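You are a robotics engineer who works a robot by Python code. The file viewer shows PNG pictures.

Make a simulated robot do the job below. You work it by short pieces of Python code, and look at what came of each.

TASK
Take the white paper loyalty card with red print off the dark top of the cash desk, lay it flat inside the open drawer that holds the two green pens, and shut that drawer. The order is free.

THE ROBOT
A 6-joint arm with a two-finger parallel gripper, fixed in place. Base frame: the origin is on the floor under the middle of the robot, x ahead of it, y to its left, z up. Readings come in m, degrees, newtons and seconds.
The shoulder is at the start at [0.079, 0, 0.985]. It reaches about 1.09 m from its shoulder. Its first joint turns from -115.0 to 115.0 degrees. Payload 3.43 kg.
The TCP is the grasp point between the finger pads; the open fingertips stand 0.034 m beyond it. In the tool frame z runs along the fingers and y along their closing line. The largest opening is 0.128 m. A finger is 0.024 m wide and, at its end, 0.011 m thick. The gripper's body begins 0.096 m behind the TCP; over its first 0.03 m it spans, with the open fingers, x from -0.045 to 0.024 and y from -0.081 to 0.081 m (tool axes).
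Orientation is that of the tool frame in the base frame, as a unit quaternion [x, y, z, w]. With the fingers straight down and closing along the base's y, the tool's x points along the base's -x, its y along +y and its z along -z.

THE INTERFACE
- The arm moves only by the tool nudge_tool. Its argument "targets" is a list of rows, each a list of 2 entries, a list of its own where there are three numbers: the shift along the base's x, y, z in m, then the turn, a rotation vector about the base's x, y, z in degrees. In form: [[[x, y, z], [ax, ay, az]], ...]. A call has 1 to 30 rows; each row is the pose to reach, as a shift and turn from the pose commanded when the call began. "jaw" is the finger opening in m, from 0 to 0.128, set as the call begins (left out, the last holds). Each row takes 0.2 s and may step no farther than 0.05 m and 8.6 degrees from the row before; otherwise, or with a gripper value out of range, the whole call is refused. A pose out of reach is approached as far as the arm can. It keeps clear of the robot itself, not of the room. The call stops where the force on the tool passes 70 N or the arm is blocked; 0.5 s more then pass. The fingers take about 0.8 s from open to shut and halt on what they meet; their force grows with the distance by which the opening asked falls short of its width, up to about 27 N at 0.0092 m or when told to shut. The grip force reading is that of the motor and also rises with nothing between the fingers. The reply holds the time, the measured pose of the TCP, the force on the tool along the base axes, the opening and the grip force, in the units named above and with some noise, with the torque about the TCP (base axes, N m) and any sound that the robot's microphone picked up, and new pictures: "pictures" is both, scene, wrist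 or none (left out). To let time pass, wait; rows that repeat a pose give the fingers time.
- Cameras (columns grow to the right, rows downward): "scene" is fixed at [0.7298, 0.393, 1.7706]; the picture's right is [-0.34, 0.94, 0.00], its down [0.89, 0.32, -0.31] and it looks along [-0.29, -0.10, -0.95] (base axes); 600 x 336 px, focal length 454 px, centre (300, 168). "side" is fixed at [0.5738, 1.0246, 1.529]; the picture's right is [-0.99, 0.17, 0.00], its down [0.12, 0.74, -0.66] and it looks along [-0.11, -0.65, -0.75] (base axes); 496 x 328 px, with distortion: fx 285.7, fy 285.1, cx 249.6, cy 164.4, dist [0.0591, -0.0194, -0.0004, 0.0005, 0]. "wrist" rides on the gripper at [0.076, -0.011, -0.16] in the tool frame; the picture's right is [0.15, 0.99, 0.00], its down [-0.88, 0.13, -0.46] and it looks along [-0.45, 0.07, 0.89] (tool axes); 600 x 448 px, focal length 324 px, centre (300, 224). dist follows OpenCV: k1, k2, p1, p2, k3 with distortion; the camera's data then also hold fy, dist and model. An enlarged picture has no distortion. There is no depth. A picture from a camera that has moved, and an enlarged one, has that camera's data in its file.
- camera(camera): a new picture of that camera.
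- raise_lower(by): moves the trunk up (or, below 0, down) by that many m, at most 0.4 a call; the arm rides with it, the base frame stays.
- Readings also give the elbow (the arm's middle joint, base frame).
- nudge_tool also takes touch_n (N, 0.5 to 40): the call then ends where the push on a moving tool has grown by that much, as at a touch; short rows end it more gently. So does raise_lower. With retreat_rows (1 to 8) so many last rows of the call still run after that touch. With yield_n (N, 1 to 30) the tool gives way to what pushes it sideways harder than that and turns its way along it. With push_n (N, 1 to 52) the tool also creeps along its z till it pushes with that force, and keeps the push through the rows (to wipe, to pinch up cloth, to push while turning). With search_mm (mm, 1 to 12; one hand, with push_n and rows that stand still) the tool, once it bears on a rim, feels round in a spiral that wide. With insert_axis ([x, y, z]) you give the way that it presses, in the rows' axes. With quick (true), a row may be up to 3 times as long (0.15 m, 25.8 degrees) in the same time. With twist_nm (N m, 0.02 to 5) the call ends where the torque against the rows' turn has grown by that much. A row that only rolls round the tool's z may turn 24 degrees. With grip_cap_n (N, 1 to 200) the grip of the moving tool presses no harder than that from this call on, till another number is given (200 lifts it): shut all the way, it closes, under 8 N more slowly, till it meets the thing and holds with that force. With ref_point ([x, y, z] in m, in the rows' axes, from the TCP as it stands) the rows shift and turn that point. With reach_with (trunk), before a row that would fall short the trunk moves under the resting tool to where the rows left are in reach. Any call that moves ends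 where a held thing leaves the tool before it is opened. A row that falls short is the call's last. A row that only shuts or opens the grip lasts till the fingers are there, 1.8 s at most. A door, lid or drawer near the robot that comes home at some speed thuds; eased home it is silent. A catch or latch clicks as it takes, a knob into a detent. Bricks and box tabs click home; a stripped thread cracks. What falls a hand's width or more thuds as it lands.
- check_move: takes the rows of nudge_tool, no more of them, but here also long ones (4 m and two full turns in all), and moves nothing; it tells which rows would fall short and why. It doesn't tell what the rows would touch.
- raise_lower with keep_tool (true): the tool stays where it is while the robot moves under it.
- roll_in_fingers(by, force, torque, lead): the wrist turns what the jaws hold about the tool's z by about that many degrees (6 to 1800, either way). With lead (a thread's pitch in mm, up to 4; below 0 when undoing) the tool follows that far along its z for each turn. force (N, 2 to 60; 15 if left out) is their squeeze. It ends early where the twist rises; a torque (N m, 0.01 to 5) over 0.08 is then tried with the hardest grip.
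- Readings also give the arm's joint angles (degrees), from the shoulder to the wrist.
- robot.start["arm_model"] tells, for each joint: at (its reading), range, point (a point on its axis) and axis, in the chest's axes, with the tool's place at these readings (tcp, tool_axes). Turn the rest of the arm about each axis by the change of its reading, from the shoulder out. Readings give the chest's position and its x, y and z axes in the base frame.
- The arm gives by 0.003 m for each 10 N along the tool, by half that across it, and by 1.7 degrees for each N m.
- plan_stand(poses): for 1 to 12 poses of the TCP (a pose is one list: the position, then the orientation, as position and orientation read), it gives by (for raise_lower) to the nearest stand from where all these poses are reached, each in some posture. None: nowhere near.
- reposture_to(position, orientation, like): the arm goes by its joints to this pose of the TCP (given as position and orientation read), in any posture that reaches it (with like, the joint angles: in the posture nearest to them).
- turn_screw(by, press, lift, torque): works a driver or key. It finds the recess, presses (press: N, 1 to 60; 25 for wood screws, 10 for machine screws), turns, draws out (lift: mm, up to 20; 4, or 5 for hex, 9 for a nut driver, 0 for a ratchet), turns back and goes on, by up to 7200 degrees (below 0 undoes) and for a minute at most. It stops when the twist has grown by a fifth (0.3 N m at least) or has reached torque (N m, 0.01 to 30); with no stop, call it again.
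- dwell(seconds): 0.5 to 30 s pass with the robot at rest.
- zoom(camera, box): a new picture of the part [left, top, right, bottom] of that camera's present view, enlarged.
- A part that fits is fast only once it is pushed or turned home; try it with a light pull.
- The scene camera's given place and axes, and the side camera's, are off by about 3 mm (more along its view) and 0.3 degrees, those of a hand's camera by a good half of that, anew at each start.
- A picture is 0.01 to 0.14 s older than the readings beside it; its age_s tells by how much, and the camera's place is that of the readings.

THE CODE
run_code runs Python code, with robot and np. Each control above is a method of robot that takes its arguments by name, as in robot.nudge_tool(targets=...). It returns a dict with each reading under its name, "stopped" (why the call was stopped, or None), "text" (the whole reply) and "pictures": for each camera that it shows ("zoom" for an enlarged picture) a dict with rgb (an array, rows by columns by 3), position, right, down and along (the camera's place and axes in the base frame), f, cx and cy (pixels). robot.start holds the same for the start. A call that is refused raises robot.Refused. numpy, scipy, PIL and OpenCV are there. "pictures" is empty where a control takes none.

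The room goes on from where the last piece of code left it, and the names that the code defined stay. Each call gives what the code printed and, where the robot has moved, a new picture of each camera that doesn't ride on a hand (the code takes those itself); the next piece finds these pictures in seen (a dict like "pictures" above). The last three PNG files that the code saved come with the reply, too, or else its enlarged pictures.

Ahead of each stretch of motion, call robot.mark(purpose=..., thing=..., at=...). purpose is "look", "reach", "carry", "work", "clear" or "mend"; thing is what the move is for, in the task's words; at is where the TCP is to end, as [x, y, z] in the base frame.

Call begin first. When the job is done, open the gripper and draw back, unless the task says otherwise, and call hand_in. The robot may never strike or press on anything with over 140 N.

Request:
begin()

```text
The code runs in /workdir/runs/start0.
t: 0.0
position: [0.5129, 0.0201, 0.9839]
orientation: [0.0, 1.0, 0.0, 0.0]
wrist_force: [0.2, -0.1, -0.4]
torque: [0.0, 0.0, 0.0]
opening: 0.1279
grip_force: 0.0
joint angles: [-2.6, 0.8, 0.0, 118.2, 0.0, 61.0, 2.6]
elbow: [0.1267, -0.0, 1.4021]
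trunk travel left (down, up): [-0.5, 0.29]
chest position: [0.0803, -0.0007, 0.9855]
chest axes: [[1.0, 0.0004, 0.0], [-0.0004, 1.0, 0.0], [0.0, 0.0, 1.0]]
at 0 s; pictures: scene, side
```

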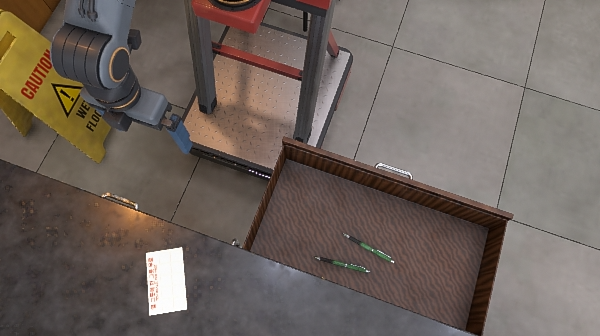

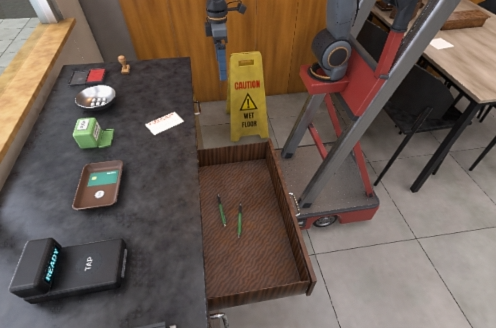

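```python
import numpy as np, cv2
from PIL import Image
print(robot.start.keys())
for k,v in robot.start.items():
    if k not in('pictures','text'): print(k,v)
for c,p in robot.start['pictures'].items():
    print(c,{k:v for k,v in p.items() if k!='rgb'})
def save(p,name): Image.fromarray(np.asarray(p['rgb']).astype(np.uint8)).save(name)
w=robot.camera(camera='wrist'); print(w['text']); 
w0=w['pictures']['wrist']; save(w0,'w0.png')
print({k:v for k,v in w0.items() if k!='rgb'})
z1=robot.zoom(camera='scene',box=[110,230,230,330])['pictures']['zoom']; save(z1,'z1.png')
print({k:v for k,v in z1.items() if k!='rgb'},z1['rgb'].shape)
z2=robot.zoom(camera='side',box=[130,90,220,150])['pictures']['zoom']; save(z2,'z2.png')
print({k:v for k,v in z2.items() if k!='rgb'},z2['rgb'].shape)
```

```text
dict_keys(['stopped', 'text', 't', 'position', 'orientation', 'wrist_force', 'torque', 'opening', 'grip_force', 'joint angles', 'elbow', 'trunk travel left (down, up)', 'chest position', 'chest axes', 'pictures', 'arm_model'])
stopped None
t 0.0
position [0.5129, 0.0201, 0.9839]
orientation [0.0, 1.0, 0.0, 0.0]
wrist_force [0.2, -0.1, -0.4]
torque [0.0, 0.0, 0.0]
opening 0.1279
grip_force 0.0
joint angles [-2.6, 0.8, 0.0, 118.2, 0.0, 61.0, 2.6]
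elbow [0.1267, -0.0, 1.4021]
trunk travel left (down, up) [-0.5, 0.29]
chest position [0.0803, -0.0007, 0.9855]
chest axes [[1.0, 0.0004, 0.0], [-0.0004, 1.0, 0.0], [0.0, 0.0, 1.0]]
arm_model {'at': [-2.63, 0.82, 0.0, 118.21, 0.0, 60.97, 2.61], 'range': [[-112.0, 112.0], [-18.0, 155.0], [0.0, 0.0], [2.0, 147.0], [-164.0, 164.0], [-115.0, 115.0], [-172.0, 172.0]], 'point': [[0.0, 0.0, -0.0999], [0.0, 0.0, 0.0001], [0.0018, 0.0001, 0.126], [0.047, 0.0021, 0.4194], [0.1843, 0.0084, 0.3901], [0.4337, 0.0199, 0.2516], [0.4337, 0.0199, 0.1816]], 'axis': [[0.0, 0.0, -1.0], [-0.0459, 0.9989, 0.0], [0.0, 0.0, 0.0], [-0.0459, 0.9989, 0.0], [0.8735, 0.0401, -0.4852], [-0.0459, 0.9989, 0.0], [0.0, 0.0, -1.0]], 'slides': [False, False, False, False, False, False, False], 'tcp': [0.4337, 0.0199, 0.0006], 'tool_axes': [[-1.0, -0.0004, 0.0], [-0.0004, 1.0, 0.0], [0.0, 0.0, -1.0]]}
scene {'position': array([0.7298, 0.393 , 1.7706]), 'right': array([-0.3408,  0.9401,  0.    ]), 'down': array([ 0.8948,  0.3244, -0.3066]), 'along': array([-0.2882, -0.1045, -0.9518]), 'f': 454.5, 'cx': 300.0, 'cy': 168.0, 'age_s': 0.061}
wrist {'position': array([0.4369, 0.0091, 1.1448]), 'right': array([-1.494e-01,  9.888e-01, -1.000e-04]), 'down': array([0.8802, 0.1331, 0.4555]), 'along': array([ 0.4504,  0.068 , -0.8902]), 'f': 323.7, 'cx': 300.0, 'cy': 224.0, 'age_s': 0.051}
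side {'position': array([0.5738, 1.0246, 1.529 ]), 'right': array([-0.9859,  0.1672,  0.    ]), 'down': array([ 0.125 ,  0.7372, -0.664 ]), 'along': array([-0.111 , -0.6547, -0.7477]), 'f': 285.7, 'cx': 249.6, 'cy': 164.4, 'fy': 285.1, 'dist': array([ 0.0591, -0.0194, -0.0004,  0.0005,  0.    ]), 'model': 'radial', 'age_s': 0.079}
taken
{'position': array([0.4369, 0.0091, 1.1448]), 'right': array([-1.494e-01,  9.888e-01, -1.000e-04]), 'down': array([0.8802, 0.1331, 0.4555]), 'along': array([ 0.4504,  0.068 , -0.8902]), 'f': 323.7, 'cx': 300.0, 'cy': 224.0, 'age_s': 0.051}
{'position': array([0.7298, 0.393 , 1.7706]), 'right': array([-0.3408,  0.9401,  0.    ]), 'down': array([ 0.8948,  0.3244, -0.3066]), 'along': array([-0.2882, -0.1045, -0.9518]), 'f': 1527.1, 'cx': 736.8, 'cy': -208.3, 'age_s': 0.061} (336, 600, 3)
{'position': array([0.5738, 1.0246, 1.529 ]), 'right': array([-0.9859,  0.1672,  0.    ]), 'down': array([ 0.125 ,  0.7372, -0.664 ]), 'along': array([-0.111 , -0.6547, -0.7477]), 'f': 1545.9, 'cx': 648.2, 'cy': 401.3, 'age_s': 0.079} (324, 496, 3)
at 0 s; pictures: w0.png, z1.png, z2.png
```

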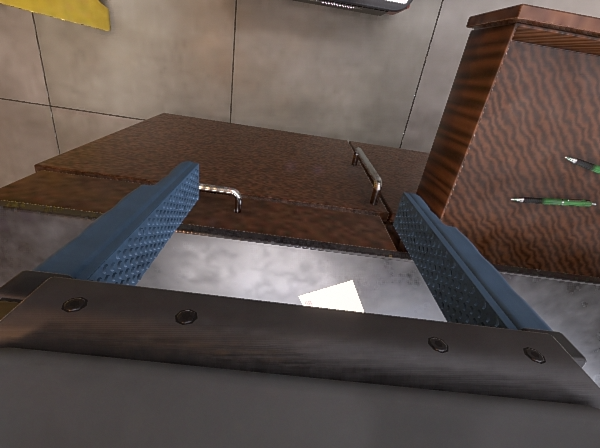

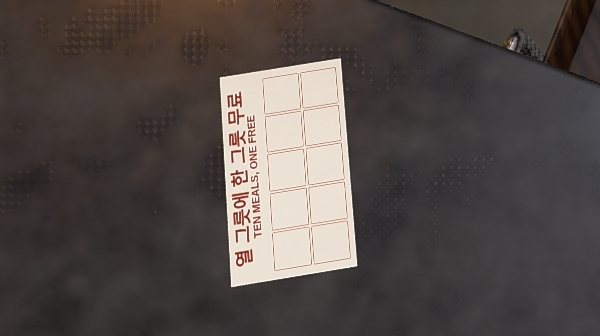

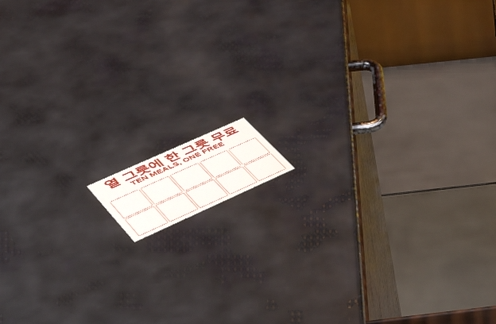

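```python
def ray(p,u,v):
    if 'dist' in p:
        K=np.array([[p['f'],0,p['cx']],[0,p['fy'],p['cy']],[0,0,1]])
        x,y=cv2.undistortPoints(np.array([[[u,v]]],float),K,np.array(p['dist']))[0,0]
    else:
        x=(u-p['cx'])/p['f']; y=(v-p['cy'])/p['f']
    d=np.array(p['along'])+x*np.array(p['right'])+y*np.array(p['down'])
    return np.array(p['position']),d/np.linalg.norm(d)
def tri(*obs):
    A=np.zeros((3,3));b=np.zeros(3);rs=[ray(*o) for o in obs]
    for o,d in rs:
        M=np.eye(3)-np.outer(d,d);A+=M;b+=M@o
    X=np.linalg.solve(A,b)
    return X,[float(np.linalg.norm(np.cross(X-o,d))) for o,d in rs]
def onz(p,u,v,z):
    o,d=ray(p,u,v);return o+d*(z-o[2])/d[2]
def proj(p,X):
    r=np.array(X)-p['position'];x=r@p['right']/(r@p['along']);y=r@p['down']/(r@p['along'])
    if 'dist' in p:
        k1,k2,p1,p2,k3=p['dist'];r2=x*x+y*y;s=1+k1*r2+k2*r2*r2+k3*r2**3
        x,y=x*s+2*p1*x*y+p2*(r2+2*x*x),y*s+p1*(r2+2*y*y)+2*p2*x*y
        return np.array([p['cx']+p['f']*x,p['cy']+p['fy']*y])
    return np.array([p['cx']+p['f']*x,p['cy']+p['f']*y])
np.set_printoptions(precision=4,suppress=True)
c1=[(220,77),(341,58),(357,266),(231,287)];c2=[(244,118),(295,169),(135,242),(87,186)]
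C=[]
for a,b in zip(c1,c2):
    X,e=tri((z1,*a),(z2,*b));C.append(X);print(X,e)
C=np.array(C);print([np.linalg.norm(C[i]-C[(i+1)%4]) for i in range(4)])
print(tri((z1,341,58),(w0,353,280)),tri((z1,220,77),(w0,298,296)))
z3=robot.zoom(camera='scene',box=[230,110,530,336])['pictures']['zoom']; save(z3,'z3.png')
z4=robot.zoom(camera='side',box=[170,125,350,328])['pictures']['zoom']; save(z4,'z4.png')
z5=robot.zoom(camera='scene',box=[350,145,450,205])['pictures']['zoom']; save(z5,'z5.png')
```

```text
[0.7222 0.0405 0.7894] [0.002120567543315731, 0.0021205675433157516]
[0.6849 0.1079 0.7894] [0.002183637306883098, 0.0021836373068831517]
[0.7973 0.17   0.7902] [0.002305648861116915, 0.0023056488611167825]
[0.8347 0.1028 0.7903] [0.0022580053466748026, 0.0022580053466749535]
[np.float64(0.0770800651271685), np.float64(0.1284391794400198), np.float64(0.07696536343846526), np.float64(0.1286617299887376)]
(array([0.6854, 0.1142, 0.7997]), [0.003449242575612164, 0.003449242575612311]) (array([0.7229, 0.047 , 0.7986]), [0.002884908473539537, 0.0028849084735394614])
at 0 s; pictures: z3.png, z4.png, z5.png
```

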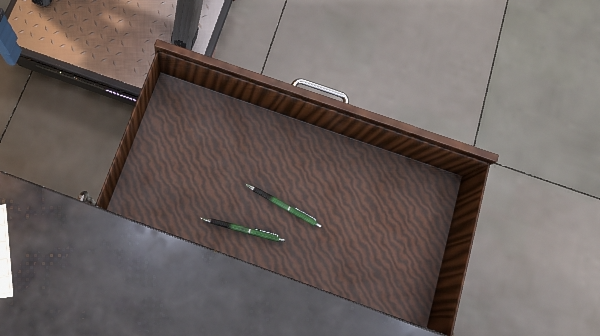

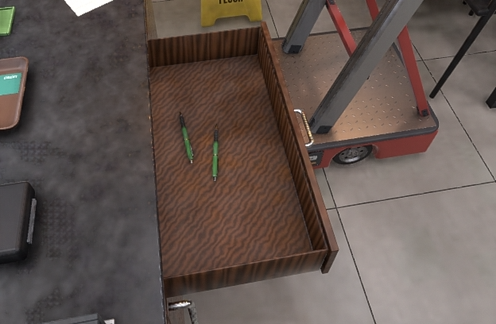

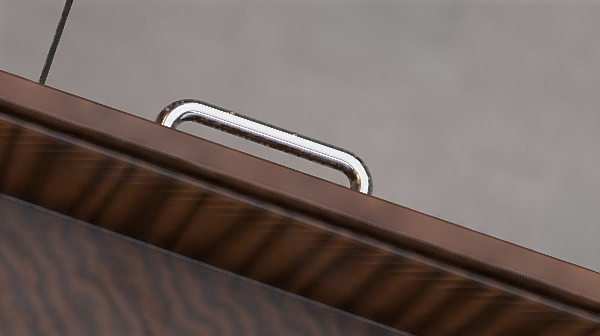

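```python
def Z(cam,box,name):
    p=robot.zoom(camera=cam,box=box)['pictures']['zoom']; save(p,name); return p
print('front top corner -y outer',tri((z3,157,40),(z4,266,22)))
print('front top corner +y outer',tri((z3,499,155),(z4,338,251)))
print('floor corner -y front',tri((z3,161,71),(z4,258,54)))
print('floor corner +y front',tri((z3,461,176),(z4,313,250)))
print('pen1 tip',tri((z3,200,219),(z4,181,112)),tri((z3,284,240),(z4,192,163)))
print('pen2 tip',tri((z3,246,185),(z4,217,128)),tri((z3,321,226),(z4,215,181)))
a=Z('scene',[220,120,330,260],'a.png')
b=Z('side',[180,85,290,185],'b.png')
c=Z('side',[250,180,340,310],'c.png')
```

```text
front top corner -y outer (array([0.3532, 0.2154, 0.7419]), [0.003707967630027729, 0.003707967630027769])
front top corner +y outer (array([0.3539, 0.7804, 0.7436]), [0.0023292143672827385, 0.0023292143672827416])
floor corner -y front (array([0.37  , 0.2253, 0.6396]), [0.002712093773242693, 0.002712093773242759])
floor corner +y front (array([0.3836, 0.7526, 0.682 ]), [0.005477663818449114, 0.0054776638184492205])
pen1 tip (array([0.5888, 0.376 , 0.6374]), [0.00454317958532508, 0.00454317958532502]) (array([0.5764, 0.5169, 0.6416]), [0.002634812892896208, 0.0026348128928965963])
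pen2 tip (array([0.5096, 0.4305, 0.6316]), [0.002933945501030601, 0.0029339455010304887]) (array([0.5339, 0.5674, 0.642 ]), [0.0029048828972062265, 0.002904882897206191])
at 0 s; pictures: a.png, b.png, c.png
```

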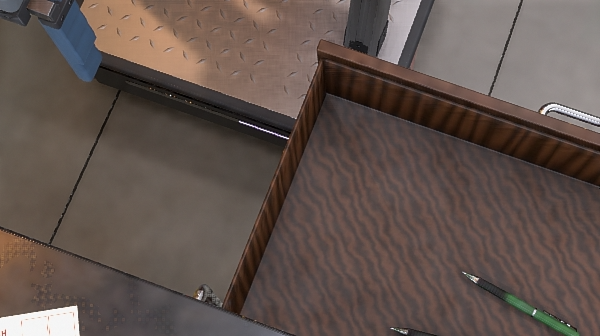

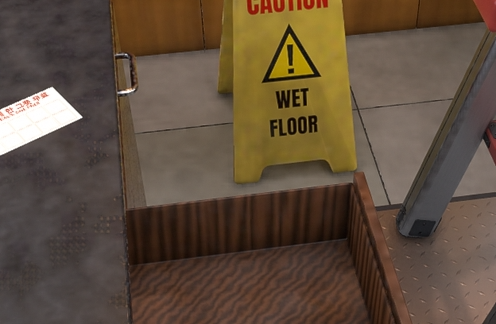

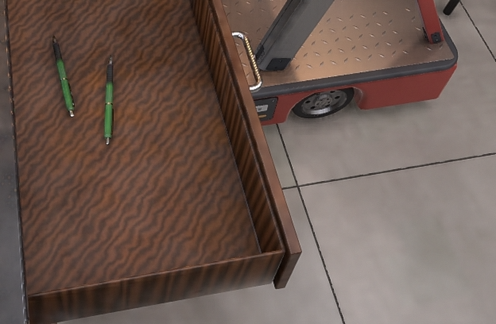

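```python
for zz in (0.79,0.80):
  print(zz)
  for uv in [(0,227),(111,268),(222,309),(297,335)]:
    print(' scene',onz(a,*uv,zz))
  for uv in [(372,0),(600,83)]:
    print(' scene z1',onz(z1,*uv,zz))
  for uv in [(341,0),(352,160),(364,323)]:
    print(' side z2',onz(z2,*uv,zz))
  for uv in [(230,190),(598,82)]:
    pass
  for uv in [(178,232),(300,244),(410,259)]:
    print(' wrist',onz(w0,*uv,zz))
print(tri((a,318,39),(b,361,171)))
print(tri((a,326,93),(b,347,238)))
d=Z('wrist',[160,160,460,330],'d.png')
e=Z('side',[275,175,325,235],'e.png')
f=Z('wrist',[400,0,600,300],'f.png')
```

```text
0.79
 scene [0.646  0.0125 0.79  ]
 scene [0.6459 0.1232 0.79  ]
 scene [0.6459 0.2314 0.79  ]
 scene [0.6445 0.3026 0.79  ]
 scene z1 [0.6462 0.1119 0.79  ]
 scene z1 [0.6454 0.2699 0.79  ]
 side z2 [ 0.6412 -0.1048  0.79  ]
 side z2 [0.6408 0.1046 0.79  ]
 side z2 [0.6399 0.2766 0.79  ]
 wrist [ 0.6502 -0.1126  0.79  ]
 wrist [0.6447 0.0405 0.79  ]
 wrist [0.6457 0.1856 0.79  ]
0.8
 scene [0.6469 0.0164 0.8   ]
 scene [0.6468 0.126  0.8   ]
 scene [0.6467 0.2331 0.8   ]
 scene [0.6453 0.3035 0.8   ]
 scene z1 [0.647  0.1148 0.8   ]
 scene z1 [0.6462 0.2711 0.8   ]
 side z2 [ 0.6403 -0.0895  0.8   ]
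 side z2 [0.6399 0.117  0.8   ]
 side z2 [0.6391 0.2867 0.8   ]
 wrist [ 0.6442 -0.1091  0.8   ]
 wrist [0.6388 0.0396 0.8   ]
 wrist [0.6398 0.1806 0.8   ]
(array([0.3556, 0.2126, 0.745 ]), [0.0019517169583495606, 0.0019517169583493867])
(array([0.3723, 0.2244, 0.6385]), [0.003243668091363693, 0.00324366809136373])
at 0 s; pictures: d.png, e.png, f.png
```

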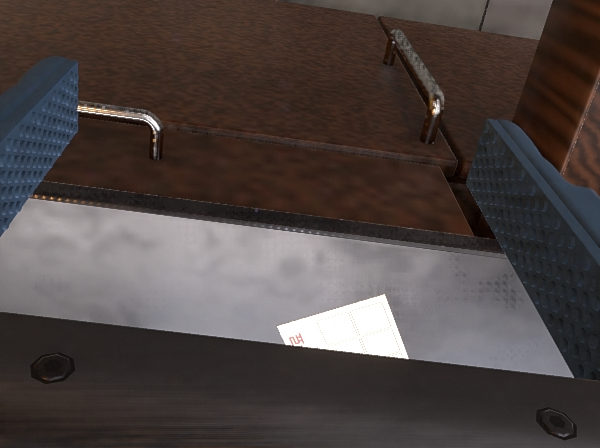

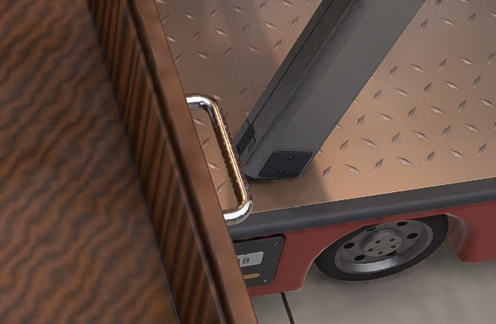

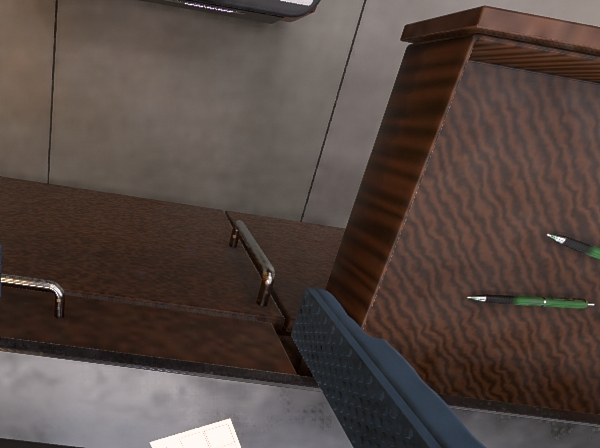

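```python
from scipy.spatial.transform import Rotation as R, Slerp
from scipy.optimize import least_squares
print('handle',tri((z5,178,112),(e,207,101)),tri((z5,358,168),(e,245,208)))
print('left handle',tri((d,150,117),(z2,378,122)))
AM=robot.start['arm_model']; CH=np.array(robot.start['chest position'])
def fk(q,full=False):
    Rm=np.eye(3);t=np.zeros(3);pts=[]
    for i in range(7):
        pts.append(Rm@np.array(AM['point'][i])+t+CH)
        ax=np.array(AM['axis'][i],float)
        if np.linalg.norm(ax)<.5: continue
        Ri=R.from_rotvec(ax/np.linalg.norm(ax)*np.radians(q[i]-AM['at'][i])).as_matrix();p=np.array(AM['point'][i])
        t=t+Rm@(p-Ri@p);Rm=Rm@Ri
    P=Rm@np.array(AM['tcp'])+t+CH+np.array([-0.001,0.0007,-0.002]);O=Rm@np.array(AM['tool_axes']).T
    return (P,R.from_matrix(O),pts) if full else (P,R.from_matrix(O))
idx=[0,1,3,4,5,6]
def ik(P,O,q0):
    def f(x):
        q=np.zeros(7);q[idx]=x;p,o=fk(q)
        return np.r_[p-P,0.3*(o*O.inv()).as_rotvec(),1e-6*(x-np.array(q0)[idx])]
    s=least_squares(f,np.array(q0,float)[idx]);q=np.zeros(7);q[idx]=s.x
    return q,np.linalg.norm(s.fun[:6])
def ori(yaw,pitch,roll=0):
    # tool z heads along yaw, pitch degrees below level; roll 0: tool y upward (camera on the left)
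    y,p=np.radians([yaw,pitch]);z=np.array([np.cos(y)*np.cos(p),np.sin(y)*np.cos(p),-np.sin(p)]);x=np.array([-np.sin(y),np.cos(y),0])
    return R.from_matrix(np.c_[x,np.cross(z,x),z])*R.from_euler('z',roll,degrees=True)
q0=np.array(AM['at'])
np.set_printoptions(precision=3,suppress=True)
for name,P,O,seed in [('press',[.775,.115,.826],ori(29,90),q0),('dragend',[.68,.07,.826],ori(29,90),q0),
  ('pinch29',[.603,.05,.793],ori(29,0),[0,40,0,135,0,-80,-90]),('pre29',[.56,.025,.793],ori(29,0),[0,40,0,135,0,-80,-90]),
  ('pinch10',[.603,.09,.793],ori(10,0),[0,40,0,135,0,-80,-90]),('pre10',[.55,.08,.793],ori(10,0),[0,40,0,135,0,-80,-90]),
  ('lay',[.47,.62,.73],ori(90,42),[-45,40,0,110,60,-40,-90]),('push0',[.28,.5,.72],ori(0,35,90),[-80,40,0,110,-60,-40,0]),('push1',[.6,.5,.72],ori(0,35,90),[-60,40,0,110,-60,-40,0])]:
    q,er=ik(np.array(P),O,seed);print(name,q,round(er,4))
def rows_from(poses,P0,O0): return [[list(map(float,np.array(p)-P0)),list(map(float,(o*O0.inv()).as_rotvec(degrees=True)))] for p,o in poses]
P0=np.array(robot.start['position']);O0=R.from_quat(robot.start['orientation'])
print(robot.check_move(targets=rows_from([([.775,.115,.826],ori(29,90)),([.68,.07,.826],ori(29,90)),([.62,.06,.88],ori(20,50)),([.56,.025,.793],ori(29,0)),([.603,.05,.793],ori(29,0))],P0,O0))['text'])
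print(robot.check_move(targets=rows_from([([.775,.115,.826],ori(29,90)),([.68,.09,.826],ori(10,90)),([.62,.09,.88],ori(10,50)),([.55,.08,.793],ori(10,0)),([.603,.09,.793],ori(10,0))],P0,O0))['text'])
g=Z('side',[190,0,260,90],'g.png');h=Z('scene',[60,40,220,170],'h.png')
```

```text
handle (array([0.3249, 0.4555, 0.6899]), [0.003328033084370015, 0.0033280330843700294]) (array([0.3225, 0.5385, 0.6885]), [0.003068222575148712, 0.003068222575148614])
left handle (array([ 0.6251, -0.06  ,  0.6957]), [0.00010901390583193108, 0.00010901390583177125])
press [-9.388 44.324  0.    76.276  0.    59.4   70.39 ] 0.0
dragend [-6.649 32.123  0.    98.21   0.    49.667 67.651] 0.0
pinch29 [ 13.258  51.508   0.    139.755 -42.812 -98.315  82.376] 0.0
pre29 [  20.311   52.383    0.     144.023  -50.483 -100.614   77.42 ] 0.0
pinch10 [  -9.533   52.317    0.     143.799   -0.485 -106.115   89.868] 0.0
pre10 [  -9.259   55.041    0.     150.108   -0.817 -115.147   89.655] 0.0
lay [-47.982  47.112   0.    102.491 105.456  31.068 -48.973] 0.0
push0 [-90.566  45.413   0.    116.091 -76.963  57.216 -22.167] 0.0
push1 [-57.786  51.472   0.     99.948 -98.94   44.547 -35.235] 0.0
would fall short: row 4 (row 4: joint 3 at its end (1 is at the shoulder); short by 0.062 m and 30.0 degrees; another posture of the arm reaches the last pose; with reach_with the robot looks for a place from which the rows are in reach)
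would fall short: row 3, 4, 5 (row 3: the arm can't take that pose from this posture; short by 0.007 m and 3.0 degrees; another posture of the arm reaches the last pose; with reach_with the robot looks for a place from which the rows are in reach)
at 0 s; pictures: scene, side, g.png, h.png
```

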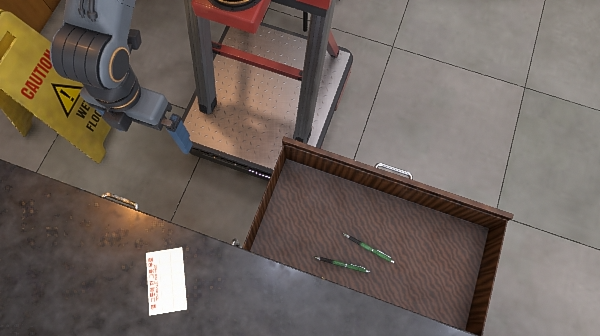

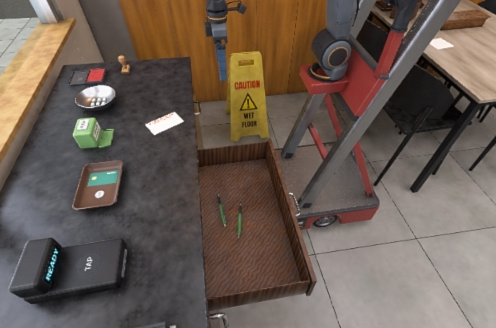

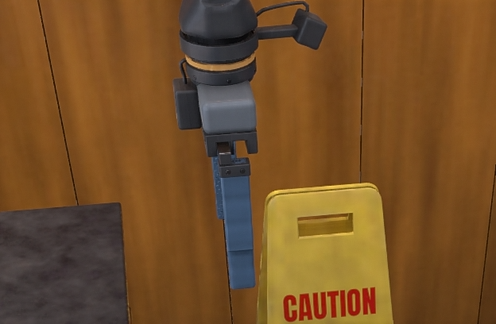

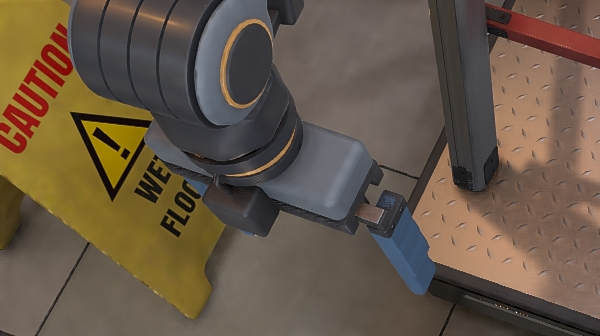

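```python
from scipy.interpolate import CubicSpline, PchipInterpolator
from scipy.spatial.transform import RotationSpline
S0=robot.start['pictures']
print('green box',onz(S0['side'],113,140,.795),'tray',onz(S0['side'],122,165,.795),'bowl',onz(S0['side'],115,97,.82))
def down(psi): return R.from_euler('z',psi,degrees=True)*O0
def smooth(wps,vmax=0.035,wmax=6.5,nmin=4,ease=(True,True),nmax=30):
    # wps: list of (pos, rot), first = present pose; flowing path with eased ends
    P=np.array([w[0] for w in wps],float);Q=R.concatenate([w[1] for w in wps])
    seg=[max(np.linalg.norm(P[i+1]-P[i])/vmax,np.degrees((Q[i+1]*Q[i].inv()).magnitude())/wmax,1e-3) for i in range(len(P)-1)]
    s=np.r_[0,np.cumsum(seg)]
    fp=PchipInterpolator(s,P) if len(P)>2 else (lambda t:P[0]+np.outer(t/s[-1],P[1]-P[0]))
    fr=RotationSpline(s,Q) if len(P)>2 else Slerp(s,Q)
    n=max(nmin,int(np.ceil(s[-1]+1.5*sum(ease))));n=min(n,nmax)
    v=np.ones(n)
    k=min(3,n//2)
    for i in range(k):
        if ease[0]: v[i]=min(v[i],(i+.7)/(k+.5))
        if ease[1]: v[-1-i]=min(v[-1-i],(i+.7)/(k+.5))
    t=np.clip(np.cumsum(v)/v.sum()*s[-1],0,s[-1])
    pp=fp(t);rr=fr(t)
    return [(pp[i],rr[i]) for i in range(n)]
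def track(poses,q,show=True):
    out=[]
    for p,o in poses:
        qn,er=ik(np.array(p),o,q)
        if show: print(np.array(p),np.round(qn[idx]),'dq',np.abs(qn-q).max().round(1),round(er,4))
        q=qn;out.append(q)
    return out
def steps(poses,P,O):
    m=[0,0]
    for p,o in poses:
        m=[max(m[0],np.linalg.norm(p-P)),max(m[1],np.degrees((o*O.inv()).magnitude()))];P,O=p,o
    return m
yaw=38;u=np.array([np.cos(np.radians(yaw)),np.sin(np.radians(yaw)),0])
dragend=(np.array([.672,.085,.827]),down(yaw))
pinch=np.array([.630,.066,.793])-0.034*u
sl=Slerp([0,1],R.concatenate([down(yaw),ori(yaw,0)]))
wps=[dragend,(np.array([.655,.075,.862]),sl(.10)),(np.array([.585,.04,.868]),sl(.5)),(pinch-0.062*u+[0,0,.025],sl(.88)),(pinch-0.055*u,sl(1))]
ps=smooth(wps);print(len(ps),steps(ps,*dragend))
qd,_=ik(*dragend,q0);print(qd)
qs=track(ps+[(pinch,ori(yaw,0))],qd)
allp=[(np.array([.77,.112,.846]),down(29)),dragend]+ps+[(pinch,ori(yaw,0))]
print(robot.check_move(targets=rows_from(allp,P0,O0))['text'])
```

```text
green box [0.939 0.18  0.795] tray [0.892 0.312 0.795] bowl [ 0.954 -0.056  0.82 ]
22 [np.float64(0.01720864235509159), np.float64(6.3444108761329545)]
[ -8.163  31.377   0.     99.343  -0.     49.28  -29.834]
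[0.67  0.084 0.832] [ -8.  31. 100.   1.  49. -30.] dq 1.3 0.0
[0.666 0.081 0.843] [ -6.  29. 101.   5.  49. -32.] dq 3.2 0.0
[0.659 0.077 0.859] [ -4.  27. 103.  10.  49. -34.] dq 5.1 0.0
[0.65  0.072 0.863] [ -2.  25. 106.  17.  48. -38.] dq 7.1 0.0
[0.64  0.067 0.864] [  1.  23. 109.  24.  47. -43.] dq 7.6 0.0
[0.629 0.063 0.866] [  3.  22. 112.  32.  46. -48.] dq 7.9 0.0
[0.619 0.058 0.867] [  6.  21. 115.  40.  46. -53.] dq 8.0 0.0
[0.609 0.054 0.867] [  9.  20. 119.  48.  46. -58.] dq 8.0 0.0
[0.6   0.049 0.868] [ 12.  19. 122.  56.  47. -64.] dq 7.7 0.0
[0.592 0.045 0.868] [ 14.  19. 125.  63.  49. -69.] dq 7.2 0.0
[0.585 0.04  0.868] [ 17.  20. 127.  70.  52. -73.] dq 6.7 0.0
[0.579 0.035 0.866] [ 19.  21. 130.  76.  55. -77.] dq 6.2 0.0
[0.573 0.029 0.862] [ 22.  22. 132.  82.  58. -82.] dq 5.7 0.0
[0.568 0.023 0.856] [ 24.  25. 134.  87.  62. -85.] dq 5.2 0.0
[0.563 0.017 0.848] [ 26.  28. 136.  92.  66. -89.] dq 4.7 0.0
[0.558 0.012 0.838] [ 28.  31. 137.  96.  70. -92.] dq 4.5 0.0
[0.556 0.009 0.829] [ 29.  35. 138. 100.  75. -95.] dq 4.8 0.0
[0.554 0.007 0.82 ] [ 29.  40. 139. 104.  80. -97.] dq 5.1 0.0
[0.555 0.008 0.81 ] [ 29.  44. 140. 108.  86. -99.] dq 5.5 0.0
[0.557 0.009 0.801] [ 28.  48. 139. 112.  90. -99.] dq 4.6 0.0
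[0.559 0.011 0.795] [  27.   50.  139.  114.   93. -100.] dq 3.0 0.0
[0.56  0.011 0.793] [  27.   51.  139.  115.   94. -100.] dq 1.3 0.0
[0.603 0.045 0.793] [ 19.  51. 136. 123.  94. -96.] dq 8.5 0.0
every row is in reach
at 0 s; pictures: scene, side
```

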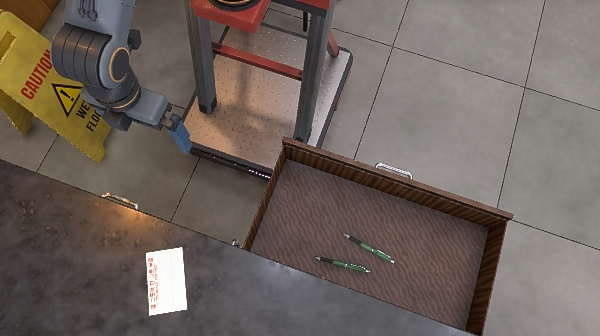

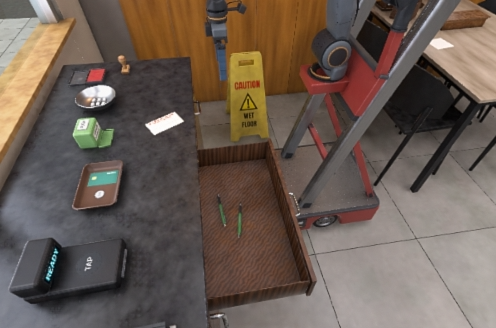

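```python
cur=[P0.copy(),O0]
def state(r): return np.array(r['position']),R.from_quat(r['orientation'])
def go(poses,**kw):
    global cur,last
    r=robot.nudge_tool(targets=rows_from(poses,*cur),**kw);last=r
    print(r['text'])
    if r['stopped'] or any(k in kw for k in('push_n','yield_n')): cur=list(state(r))
    else: cur=[np.array(poses[-1][0],float),poses[-1][1]]
    return r
hover=np.array([.770,.112,.846])
ps=smooth([tuple(cur),(np.array([.74,.101,.885]),down(25)),(hover,down(29))],vmax=0.038)
print(len(ps),steps(ps,*cur))
robot.mark(purpose='reach',thing='white paper loyalty card',at=[.770,.112,.828])
r=go(ps,jaw=0.03,pictures='wrist')
w1=r['pictures']['wrist'];save(w1,'w1.png')
```

```text
12 [np.float64(0.03711812859788787), np.float64(3.5010318072424234)]
t: 2.8
position: [0.7687, 0.1115, 0.8465]
orientation: [-0.251, 0.968, 0.001, 0.001]
wrist_force: [0.3, 0.8, -0.7]
torque: [-0.01, -0.02, 0.02]
opening: 0.0304
grip_force: 0.1
joint angles: [-9.1, 42.2, 0.0, 77.2, 0.2, 60.5, -20.1]
elbow: [0.3885, 0.0493, 1.2647]
joints allow a turn about the tool's z of: [190.0, -150.0]
trunk travel left (down, up): [-0.5, 0.29]
chest position: [0.0803, -0.0008, 0.9855]
chest axes: [[1.0, 0.0, -0.0001], [0.0, 1.0, 0.0], [0.0001, 0.0, 1.0]]
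at 3 s; pictures: scene, side, w1.png
```

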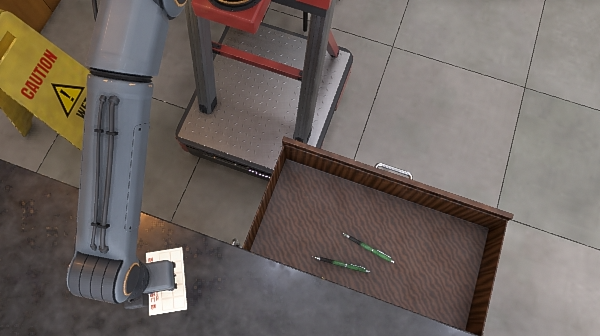

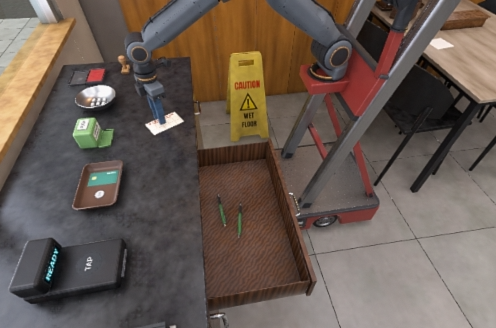

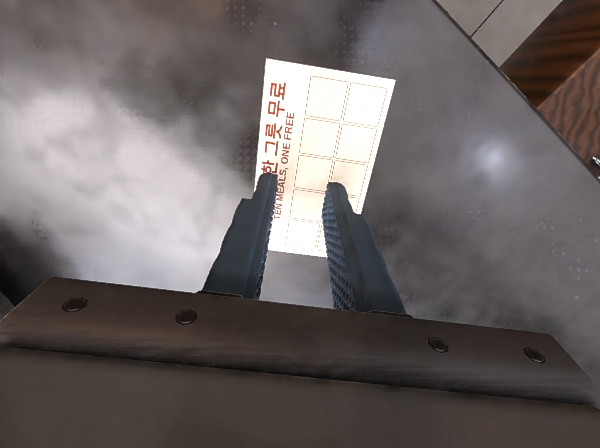

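```python
for zz in (.79,.795,.80):
    A=onz(w1,266,58,zz);B=onz(w1,396,79,zz);print(zz,A,B,np.linalg.norm(A-B), onz(w1,433,0,zz),onz(w1,600,184,zz))
print(tri((w1,266,58),(d,277,326)),tri((w1,396,79),(d,385,294)))
print(tri((w1,266,58),(z2,244,118)),tri((w1,396,79),(z2,295,169)))
```

```text
0.79 [0.72  0.047 0.79 ] [0.681 0.116 0.79 ] 0.07978307320670974 [0.64  0.104 0.79 ] [0.64 0.28 0.79]
0.795 [0.719 0.047 0.795] [0.681 0.115 0.795] 0.07794050800563097 [0.641 0.103 0.795] [0.642 0.275 0.795]
0.8 [0.719 0.048 0.8  ] [0.682 0.114 0.8  ] 0.07609794280455226 [0.643 0.102 0.8  ] [0.644 0.27  0.8  ]
(array([0.719, 0.049, 0.801]), [0.0010190184561285267, 0.0010190184561285043]) (array([0.682, 0.115, 0.801]), [0.0009775179401976901, 0.0009775179401976875])
(array([0.719, 0.047, 0.795]), [0.00017431137248767297, 0.00017431137248782527]) (array([0.682, 0.115, 0.796]), [0.0002977388040264428, 0.0002977388040261403])
at 3 s; pictures: none, as the robot has not moved
```

```python
robot.mark(purpose='reach',thing='white paper loyalty card',at=[.770,.112,.832])
zs=[.842,.839,.837,.835,.833,.831,.829,.827,.825,.823]
r=go([(np.array([.770,.112,z]),down(29)) for z in zs],touch_n=2.0,pictures='wrist')
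w2=r['pictures']['wrist'];save(w2,'w2.png')
```

```text
t: 4.7
position: [0.768, 0.1117, 0.8349]
orientation: [-0.251, 0.968, 0.001, 0.001]
wrist_force: [-0.8, -1.0, 0.7]
torque: [-0.03, -0.01, 0.02]
opening: 0.0303
grip_force: 0.1
joint angles: [-9.1, 43.0, 0.0, 77.6, 0.2, 59.2, -20.0]
elbow: [0.3897, 0.05, 1.2643]
joints allow a turn about the tool's z of: [190.0, -150.0]
trunk travel left (down, up): [-0.5, 0.29]
chest position: [0.0803, -0.0008, 0.9855]
chest axes: [[1.0, 0.0, 0.0], [0.0, 1.0, 0.0], [0.0, 0.0, 1.0]]
stopped in row 7: the force on the tool changed by as much as was asked; the commanded pose now lies on the row's line, as far along as the tool got
at 5 s; pictures: scene, side, w2.png
```

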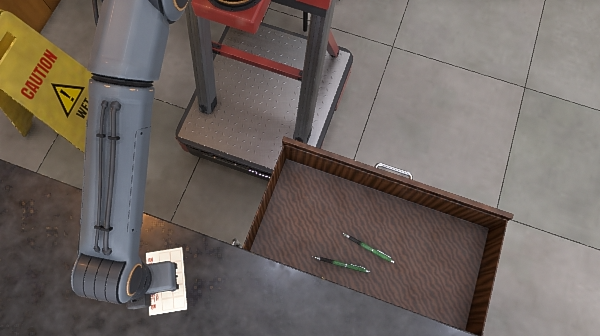

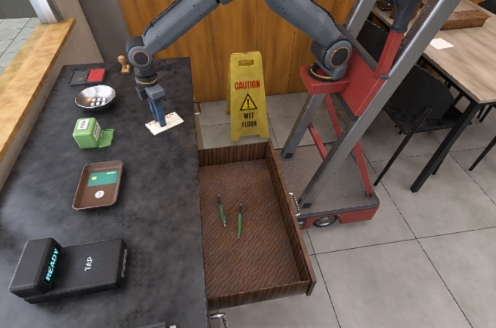

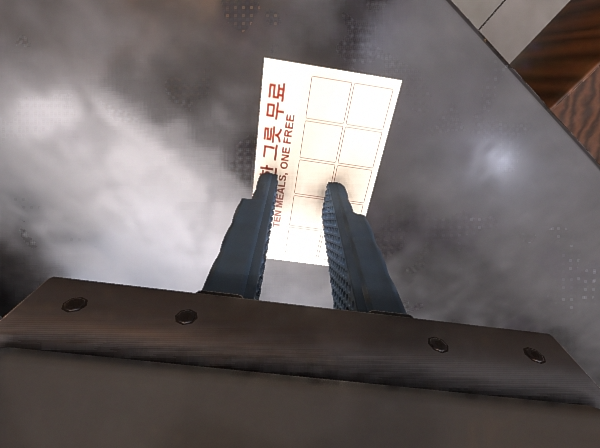

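```python
cur=[np.array([.7695,.112,.8349]),down(29)]
end=np.array([.6765,.085,.8349])
ps=[(cur[0].copy(),cur[1])]+smooth([tuple(cur),(end,down(38))],vmax=0.011)
print(len(ps),steps(ps,*cur))
robot.mark(purpose='work',thing='white paper loyalty card (slide it to the desk edge)',at=list(map(float,end)))
r=go(ps,push_n=4.0,pictures='wrist')
w3=r['pictures']['wrist'];save(w3,'w3.png')
z6=Z('side',[160,100,230,150],'z6.png')
```

```text
13 [np.float64(0.010863469878940738), np.float64(1.0096153846154057)]
t: 7.6
position: [0.6766, 0.0846, 0.8337]
orientation: [-0.324, 0.946, 0.001, 0.002]
wrist_force: [0.0, -0.2, 3.8]
torque: [-0.02, -0.02, 0.03]
opening: 0.0304
grip_force: 0.2
joint angles: [-8.0, 31.3, 0.0, 98.4, 0.1, 50.1, -30.0]
elbow: [0.3306, 0.0354, 1.3201]
joints allow a turn about the tool's z of: [200.0, -140.0]
trunk travel left (down, up): [-0.5, 0.29]
chest position: [0.0802, -0.0008, 0.9855]
chest axes: [[1.0, 0.0, 0.0], [0.0, 1.0, 0.0], [0.0, 0.0, 1.0]]
at 8 s; pictures: scene, side, w3.png, z6.png
```

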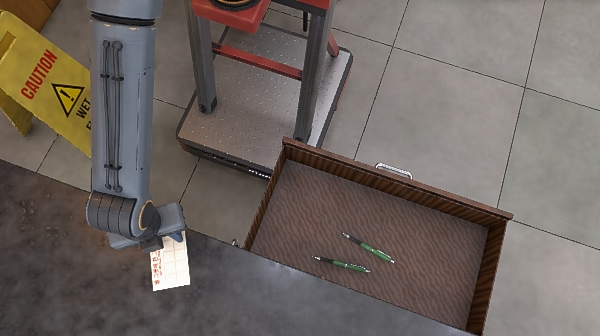

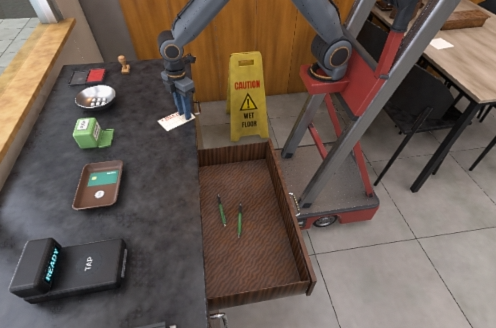

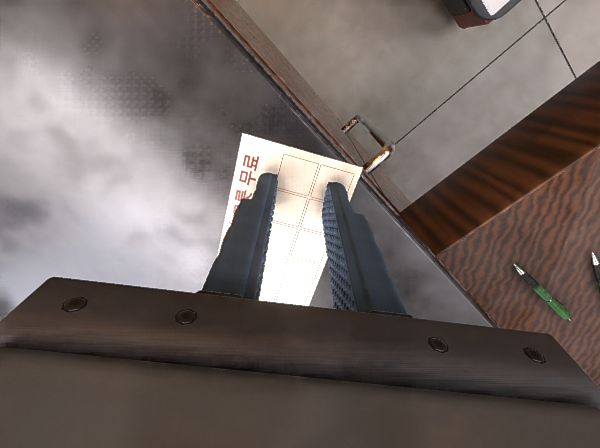

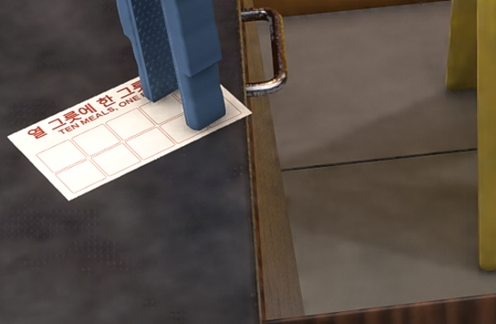

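```python
zz=.801
A=onz(w3,242,133,zz);B=onz(w3,363,167,zz);print(A,B,np.linalg.norm(A-B),np.degrees(np.arctan2(*(B-A)[1::-1]))-90)
print('side',onz(z6,7,137,zz),onz(z6,69,201,zz),onz(z6,252,113,zz))
sc=seen['scene'];print('scene',onz(sc,153,291,zz),onz(sc,190,284,zz))
print('edge',onz(w3,196,4,zz),onz(w3,300,108,zz),onz(w3,400,222,zz),onz(w3,494,326,zz))
A0=onz(w2,264,57,zz);B0=onz(w2,402,80,zz);print('before',A0,B0)
y1=Z('wrist',[220,110,400,245],'y1.png')
print(last.keys())
```

```text
[0.674 0.033 0.801] [0.635 0.098 0.801] 0.07580813115243935 30.44620845237803
side [0.783 0.103 0.801] [0.745 0.168 0.801] [0.635 0.105 0.801]
scene [0.79  0.092 0.801] [0.751 0.158 0.801]
edge [ 0.643 -0.025  0.801] [0.639 0.046 0.801] [0.641 0.145 0.801] [0.642 0.274 0.801]
before [0.721 0.048 0.801] [0.684 0.114 0.801]
dict_keys(['stopped', 'text', 't', 'position', 'orientation', 'wrist_force', 'torque', 'opening', 'grip_force', 'joint angles', 'elbow', "joints allow a turn about the tool's z of", 'trunk travel left (down, up)', 'chest position', 'chest axes', 'pictures'])
at 8 s; pictures: y1.png
```

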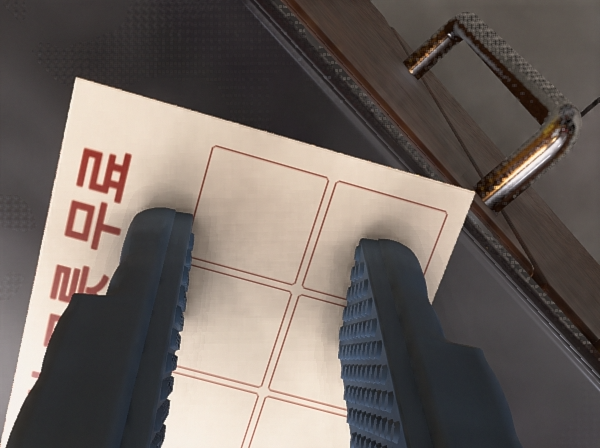

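```python
cy=30.5;u=np.array([np.cos(np.radians(cy)),np.sin(np.radians(cy)),0]);n=np.array([-u[1],u[0],0])
cc=(A+B)/2+0.0635*u;print(cc)
st=cc+0.047*u;st[2]=.8362
p=cur[0].copy()
ps=[(p+[0,0,.006],down(38)),(p+.12*(st-p)+[0,0,.012],down(38)),(p+.42*(st-p)+[0,0,.014],down(38)),(p+.75*(st-p)+[0,0,.012],down(38)),(p+.95*(st-p)+[0,0,.008],down(38)),(st+[0,0,.003],down(38)),(st,down(38))]
robot.mark(purpose='reach',thing='white paper loyalty card (far end, for a second stroke)',at=list(map(float,st)))
r=go(ps)
st=cur[0].copy();mid=st-0.05*u
robot.mark(purpose='work',thing='white paper loyalty card (slide it to the desk edge)',at=list(map(float,st-0.10*u)))
ps=[(st-s*u,down(38)) for s in (0,.003,.011,.022,.033,.044,.05)]
r=go(ps,push_n=4.0,pictures='wrist')
w4=r['pictures']['wrist'];save(w4,'w4.png')
z7=Z('side',[160,100,230,150],'z7.png')
```

```text
[0.709 0.098 0.801]
t: 9.4
position: [0.7484, 0.121, 0.8371]
orientation: [-0.329, 0.944, 0.001, -0.004]
wrist_force: [-0.9, -0.2, 0.4]
torque: [-0.01, -0.04, 0.01]
opening: 0.0304
grip_force: 0.1
joint angles: [-10.3, 40.8, 0.0, 81.2, 0.0, 58.5, -28.1]
elbow: [0.3773, 0.0553, 1.2778]
joints allow a turn about the tool's z of: [200.0, -140.0]
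trunk travel left (down, up): [-0.5, 0.29]
chest position: [0.0803, -0.0008, 0.9855]
chest axes: [[1.0, 0.0, -0.0001], [0.0, 1.0, 0.0], [0.0001, 0.0, 1.0]]
t: 11.1
position: [0.7066, 0.0951, 0.8338]
orientation: [-0.329, 0.944, 0.0, -0.001]
wrist_force: [1.3, 1.3, 2.7]
torque: [0.03, -0.06, 0.03]
opening: 0.0303
grip_force: 0.1
joint angles: [-8.6, 35.1, 0.0, 91.8, 0.0, 53.2, -29.8]
elbow: [0.3507, 0.0408, 1.3051]
joints allow a turn about the tool's z of: [200.0, -140.0]
trunk travel left (down, up): [-0.5, 0.29]
chest position: [0.0802, -0.0008, 0.9855]
chest axes: [[1.0, 0.0, 0.0], [0.0, 1.0, 0.0], [0.0, 0.0, 1.0]]
at 11 s; pictures: scene, side, w4.png, z7.png
```

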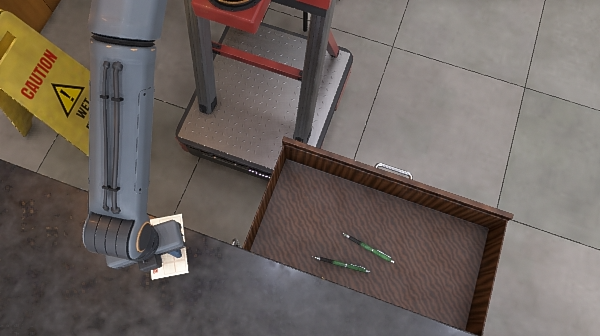

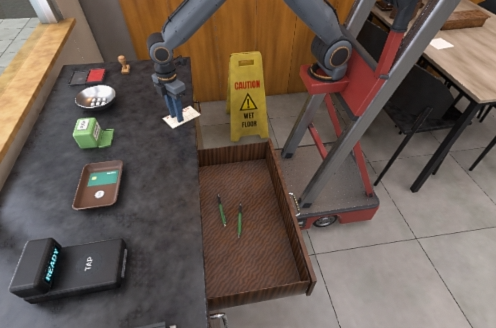

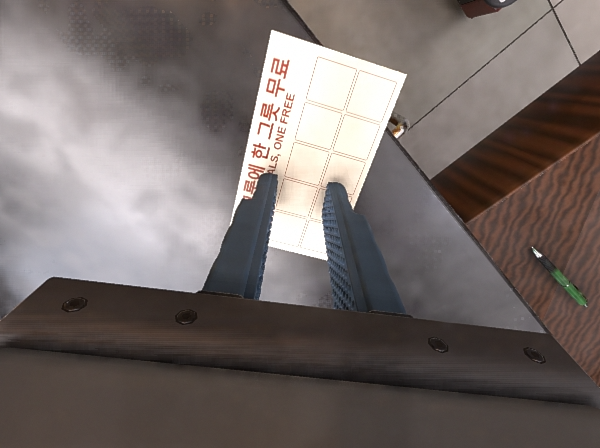

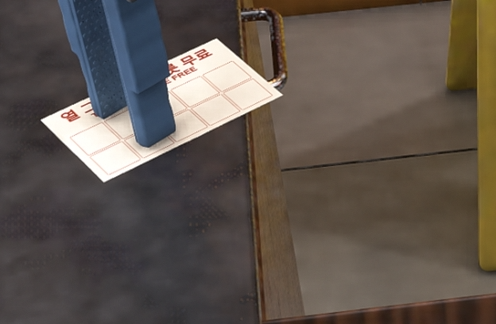

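```python
def card(w,a,b,zz=.801):
    A=onz(w,*a,zz);B=onz(w,*b,zz);cy=np.degrees(np.arctan2(*(B-A)[1::-1]))-90
    u=np.array([np.cos(np.radians(cy)),np.sin(np.radians(cy)),0]);c=(A+B)/2+.0635*u
    print(A,B,np.linalg.norm(A-B),cy,'centre',c);return A,B,cy,u,c
A,B,cy,u2,c2_=card(w4,(271,30),(407,74))
print('moved',np.linalg.norm(c2_-cc))
print('edge',onz(w4,287,0,zz),onz(w4,322,44,zz),onz(w4,400,140,zz),onz(w4,545,333,zz))
print('side',onz(z7,40,120,zz),onz(z7,103,182,zz),onz(z7,283,95,zz),onz(z7,217,38,zz), 'edge',onz(z7,240,20,zz),onz(z7,254,200,zz))
```

```text
[0.655 0.02  0.801] [0.616 0.084 0.801] 0.075308708815789 31.11540155785434 centre [0.69  0.085 0.801]
moved 0.023276936313210116
edge [0.64  0.016 0.801] [0.64  0.042 0.801] [0.639 0.111 0.801] [0.644 0.318 0.801]
side [0.764 0.09  0.801] [0.725 0.154 0.801] [0.615 0.09  0.801] [0.654 0.025 0.801] edge [0.639 0.008 0.801] [0.638 0.185 0.801]
at 11 s; pictures: none, as the robot has not moved
```

```python
st=cur[0].copy()
robot.mark(purpose='work',thing='white paper loyalty card (slide it to the desk edge)',at=list(map(float,st-0.054*u)))
ps=[(st-s*u,down(38)) for s in (.005,.015,.026,.037,.048,.054)]
r=go(ps,push_n=4.0,pictures='wrist')
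w5=r['pictures']['wrist'];save(w5,'w5.png')
z8=Z('side',[160,100,230,150],'z8.png')
```

```text
t: 12.7
position: [0.6587, 0.0677, 0.8347]
orientation: [-0.325, 0.946, 0.0, 0.0]
wrist_force: [0.7, 0.7, 3.4]
torque: [-0.01, -0.01, 0.0]
opening: 0.0304
grip_force: 0.1
joint angles: [-6.7, 29.3, 0.0, 101.9, 0.0, 48.8, -31.3]
elbow: [0.3168, 0.0278, 1.3319]
joints allow a turn about the tool's z of: [200.0, -140.0]
trunk travel left (down, up): [-0.5, 0.29]
chest position: [0.0802, -0.0007, 0.9856]
chest axes: [[1.0, 0.0, 0.0], [0.0, 1.0, -0.0001], [0.0, 0.0001, 1.0]]
at 13 s; pictures: scene, side, w5.png, z8.png
```

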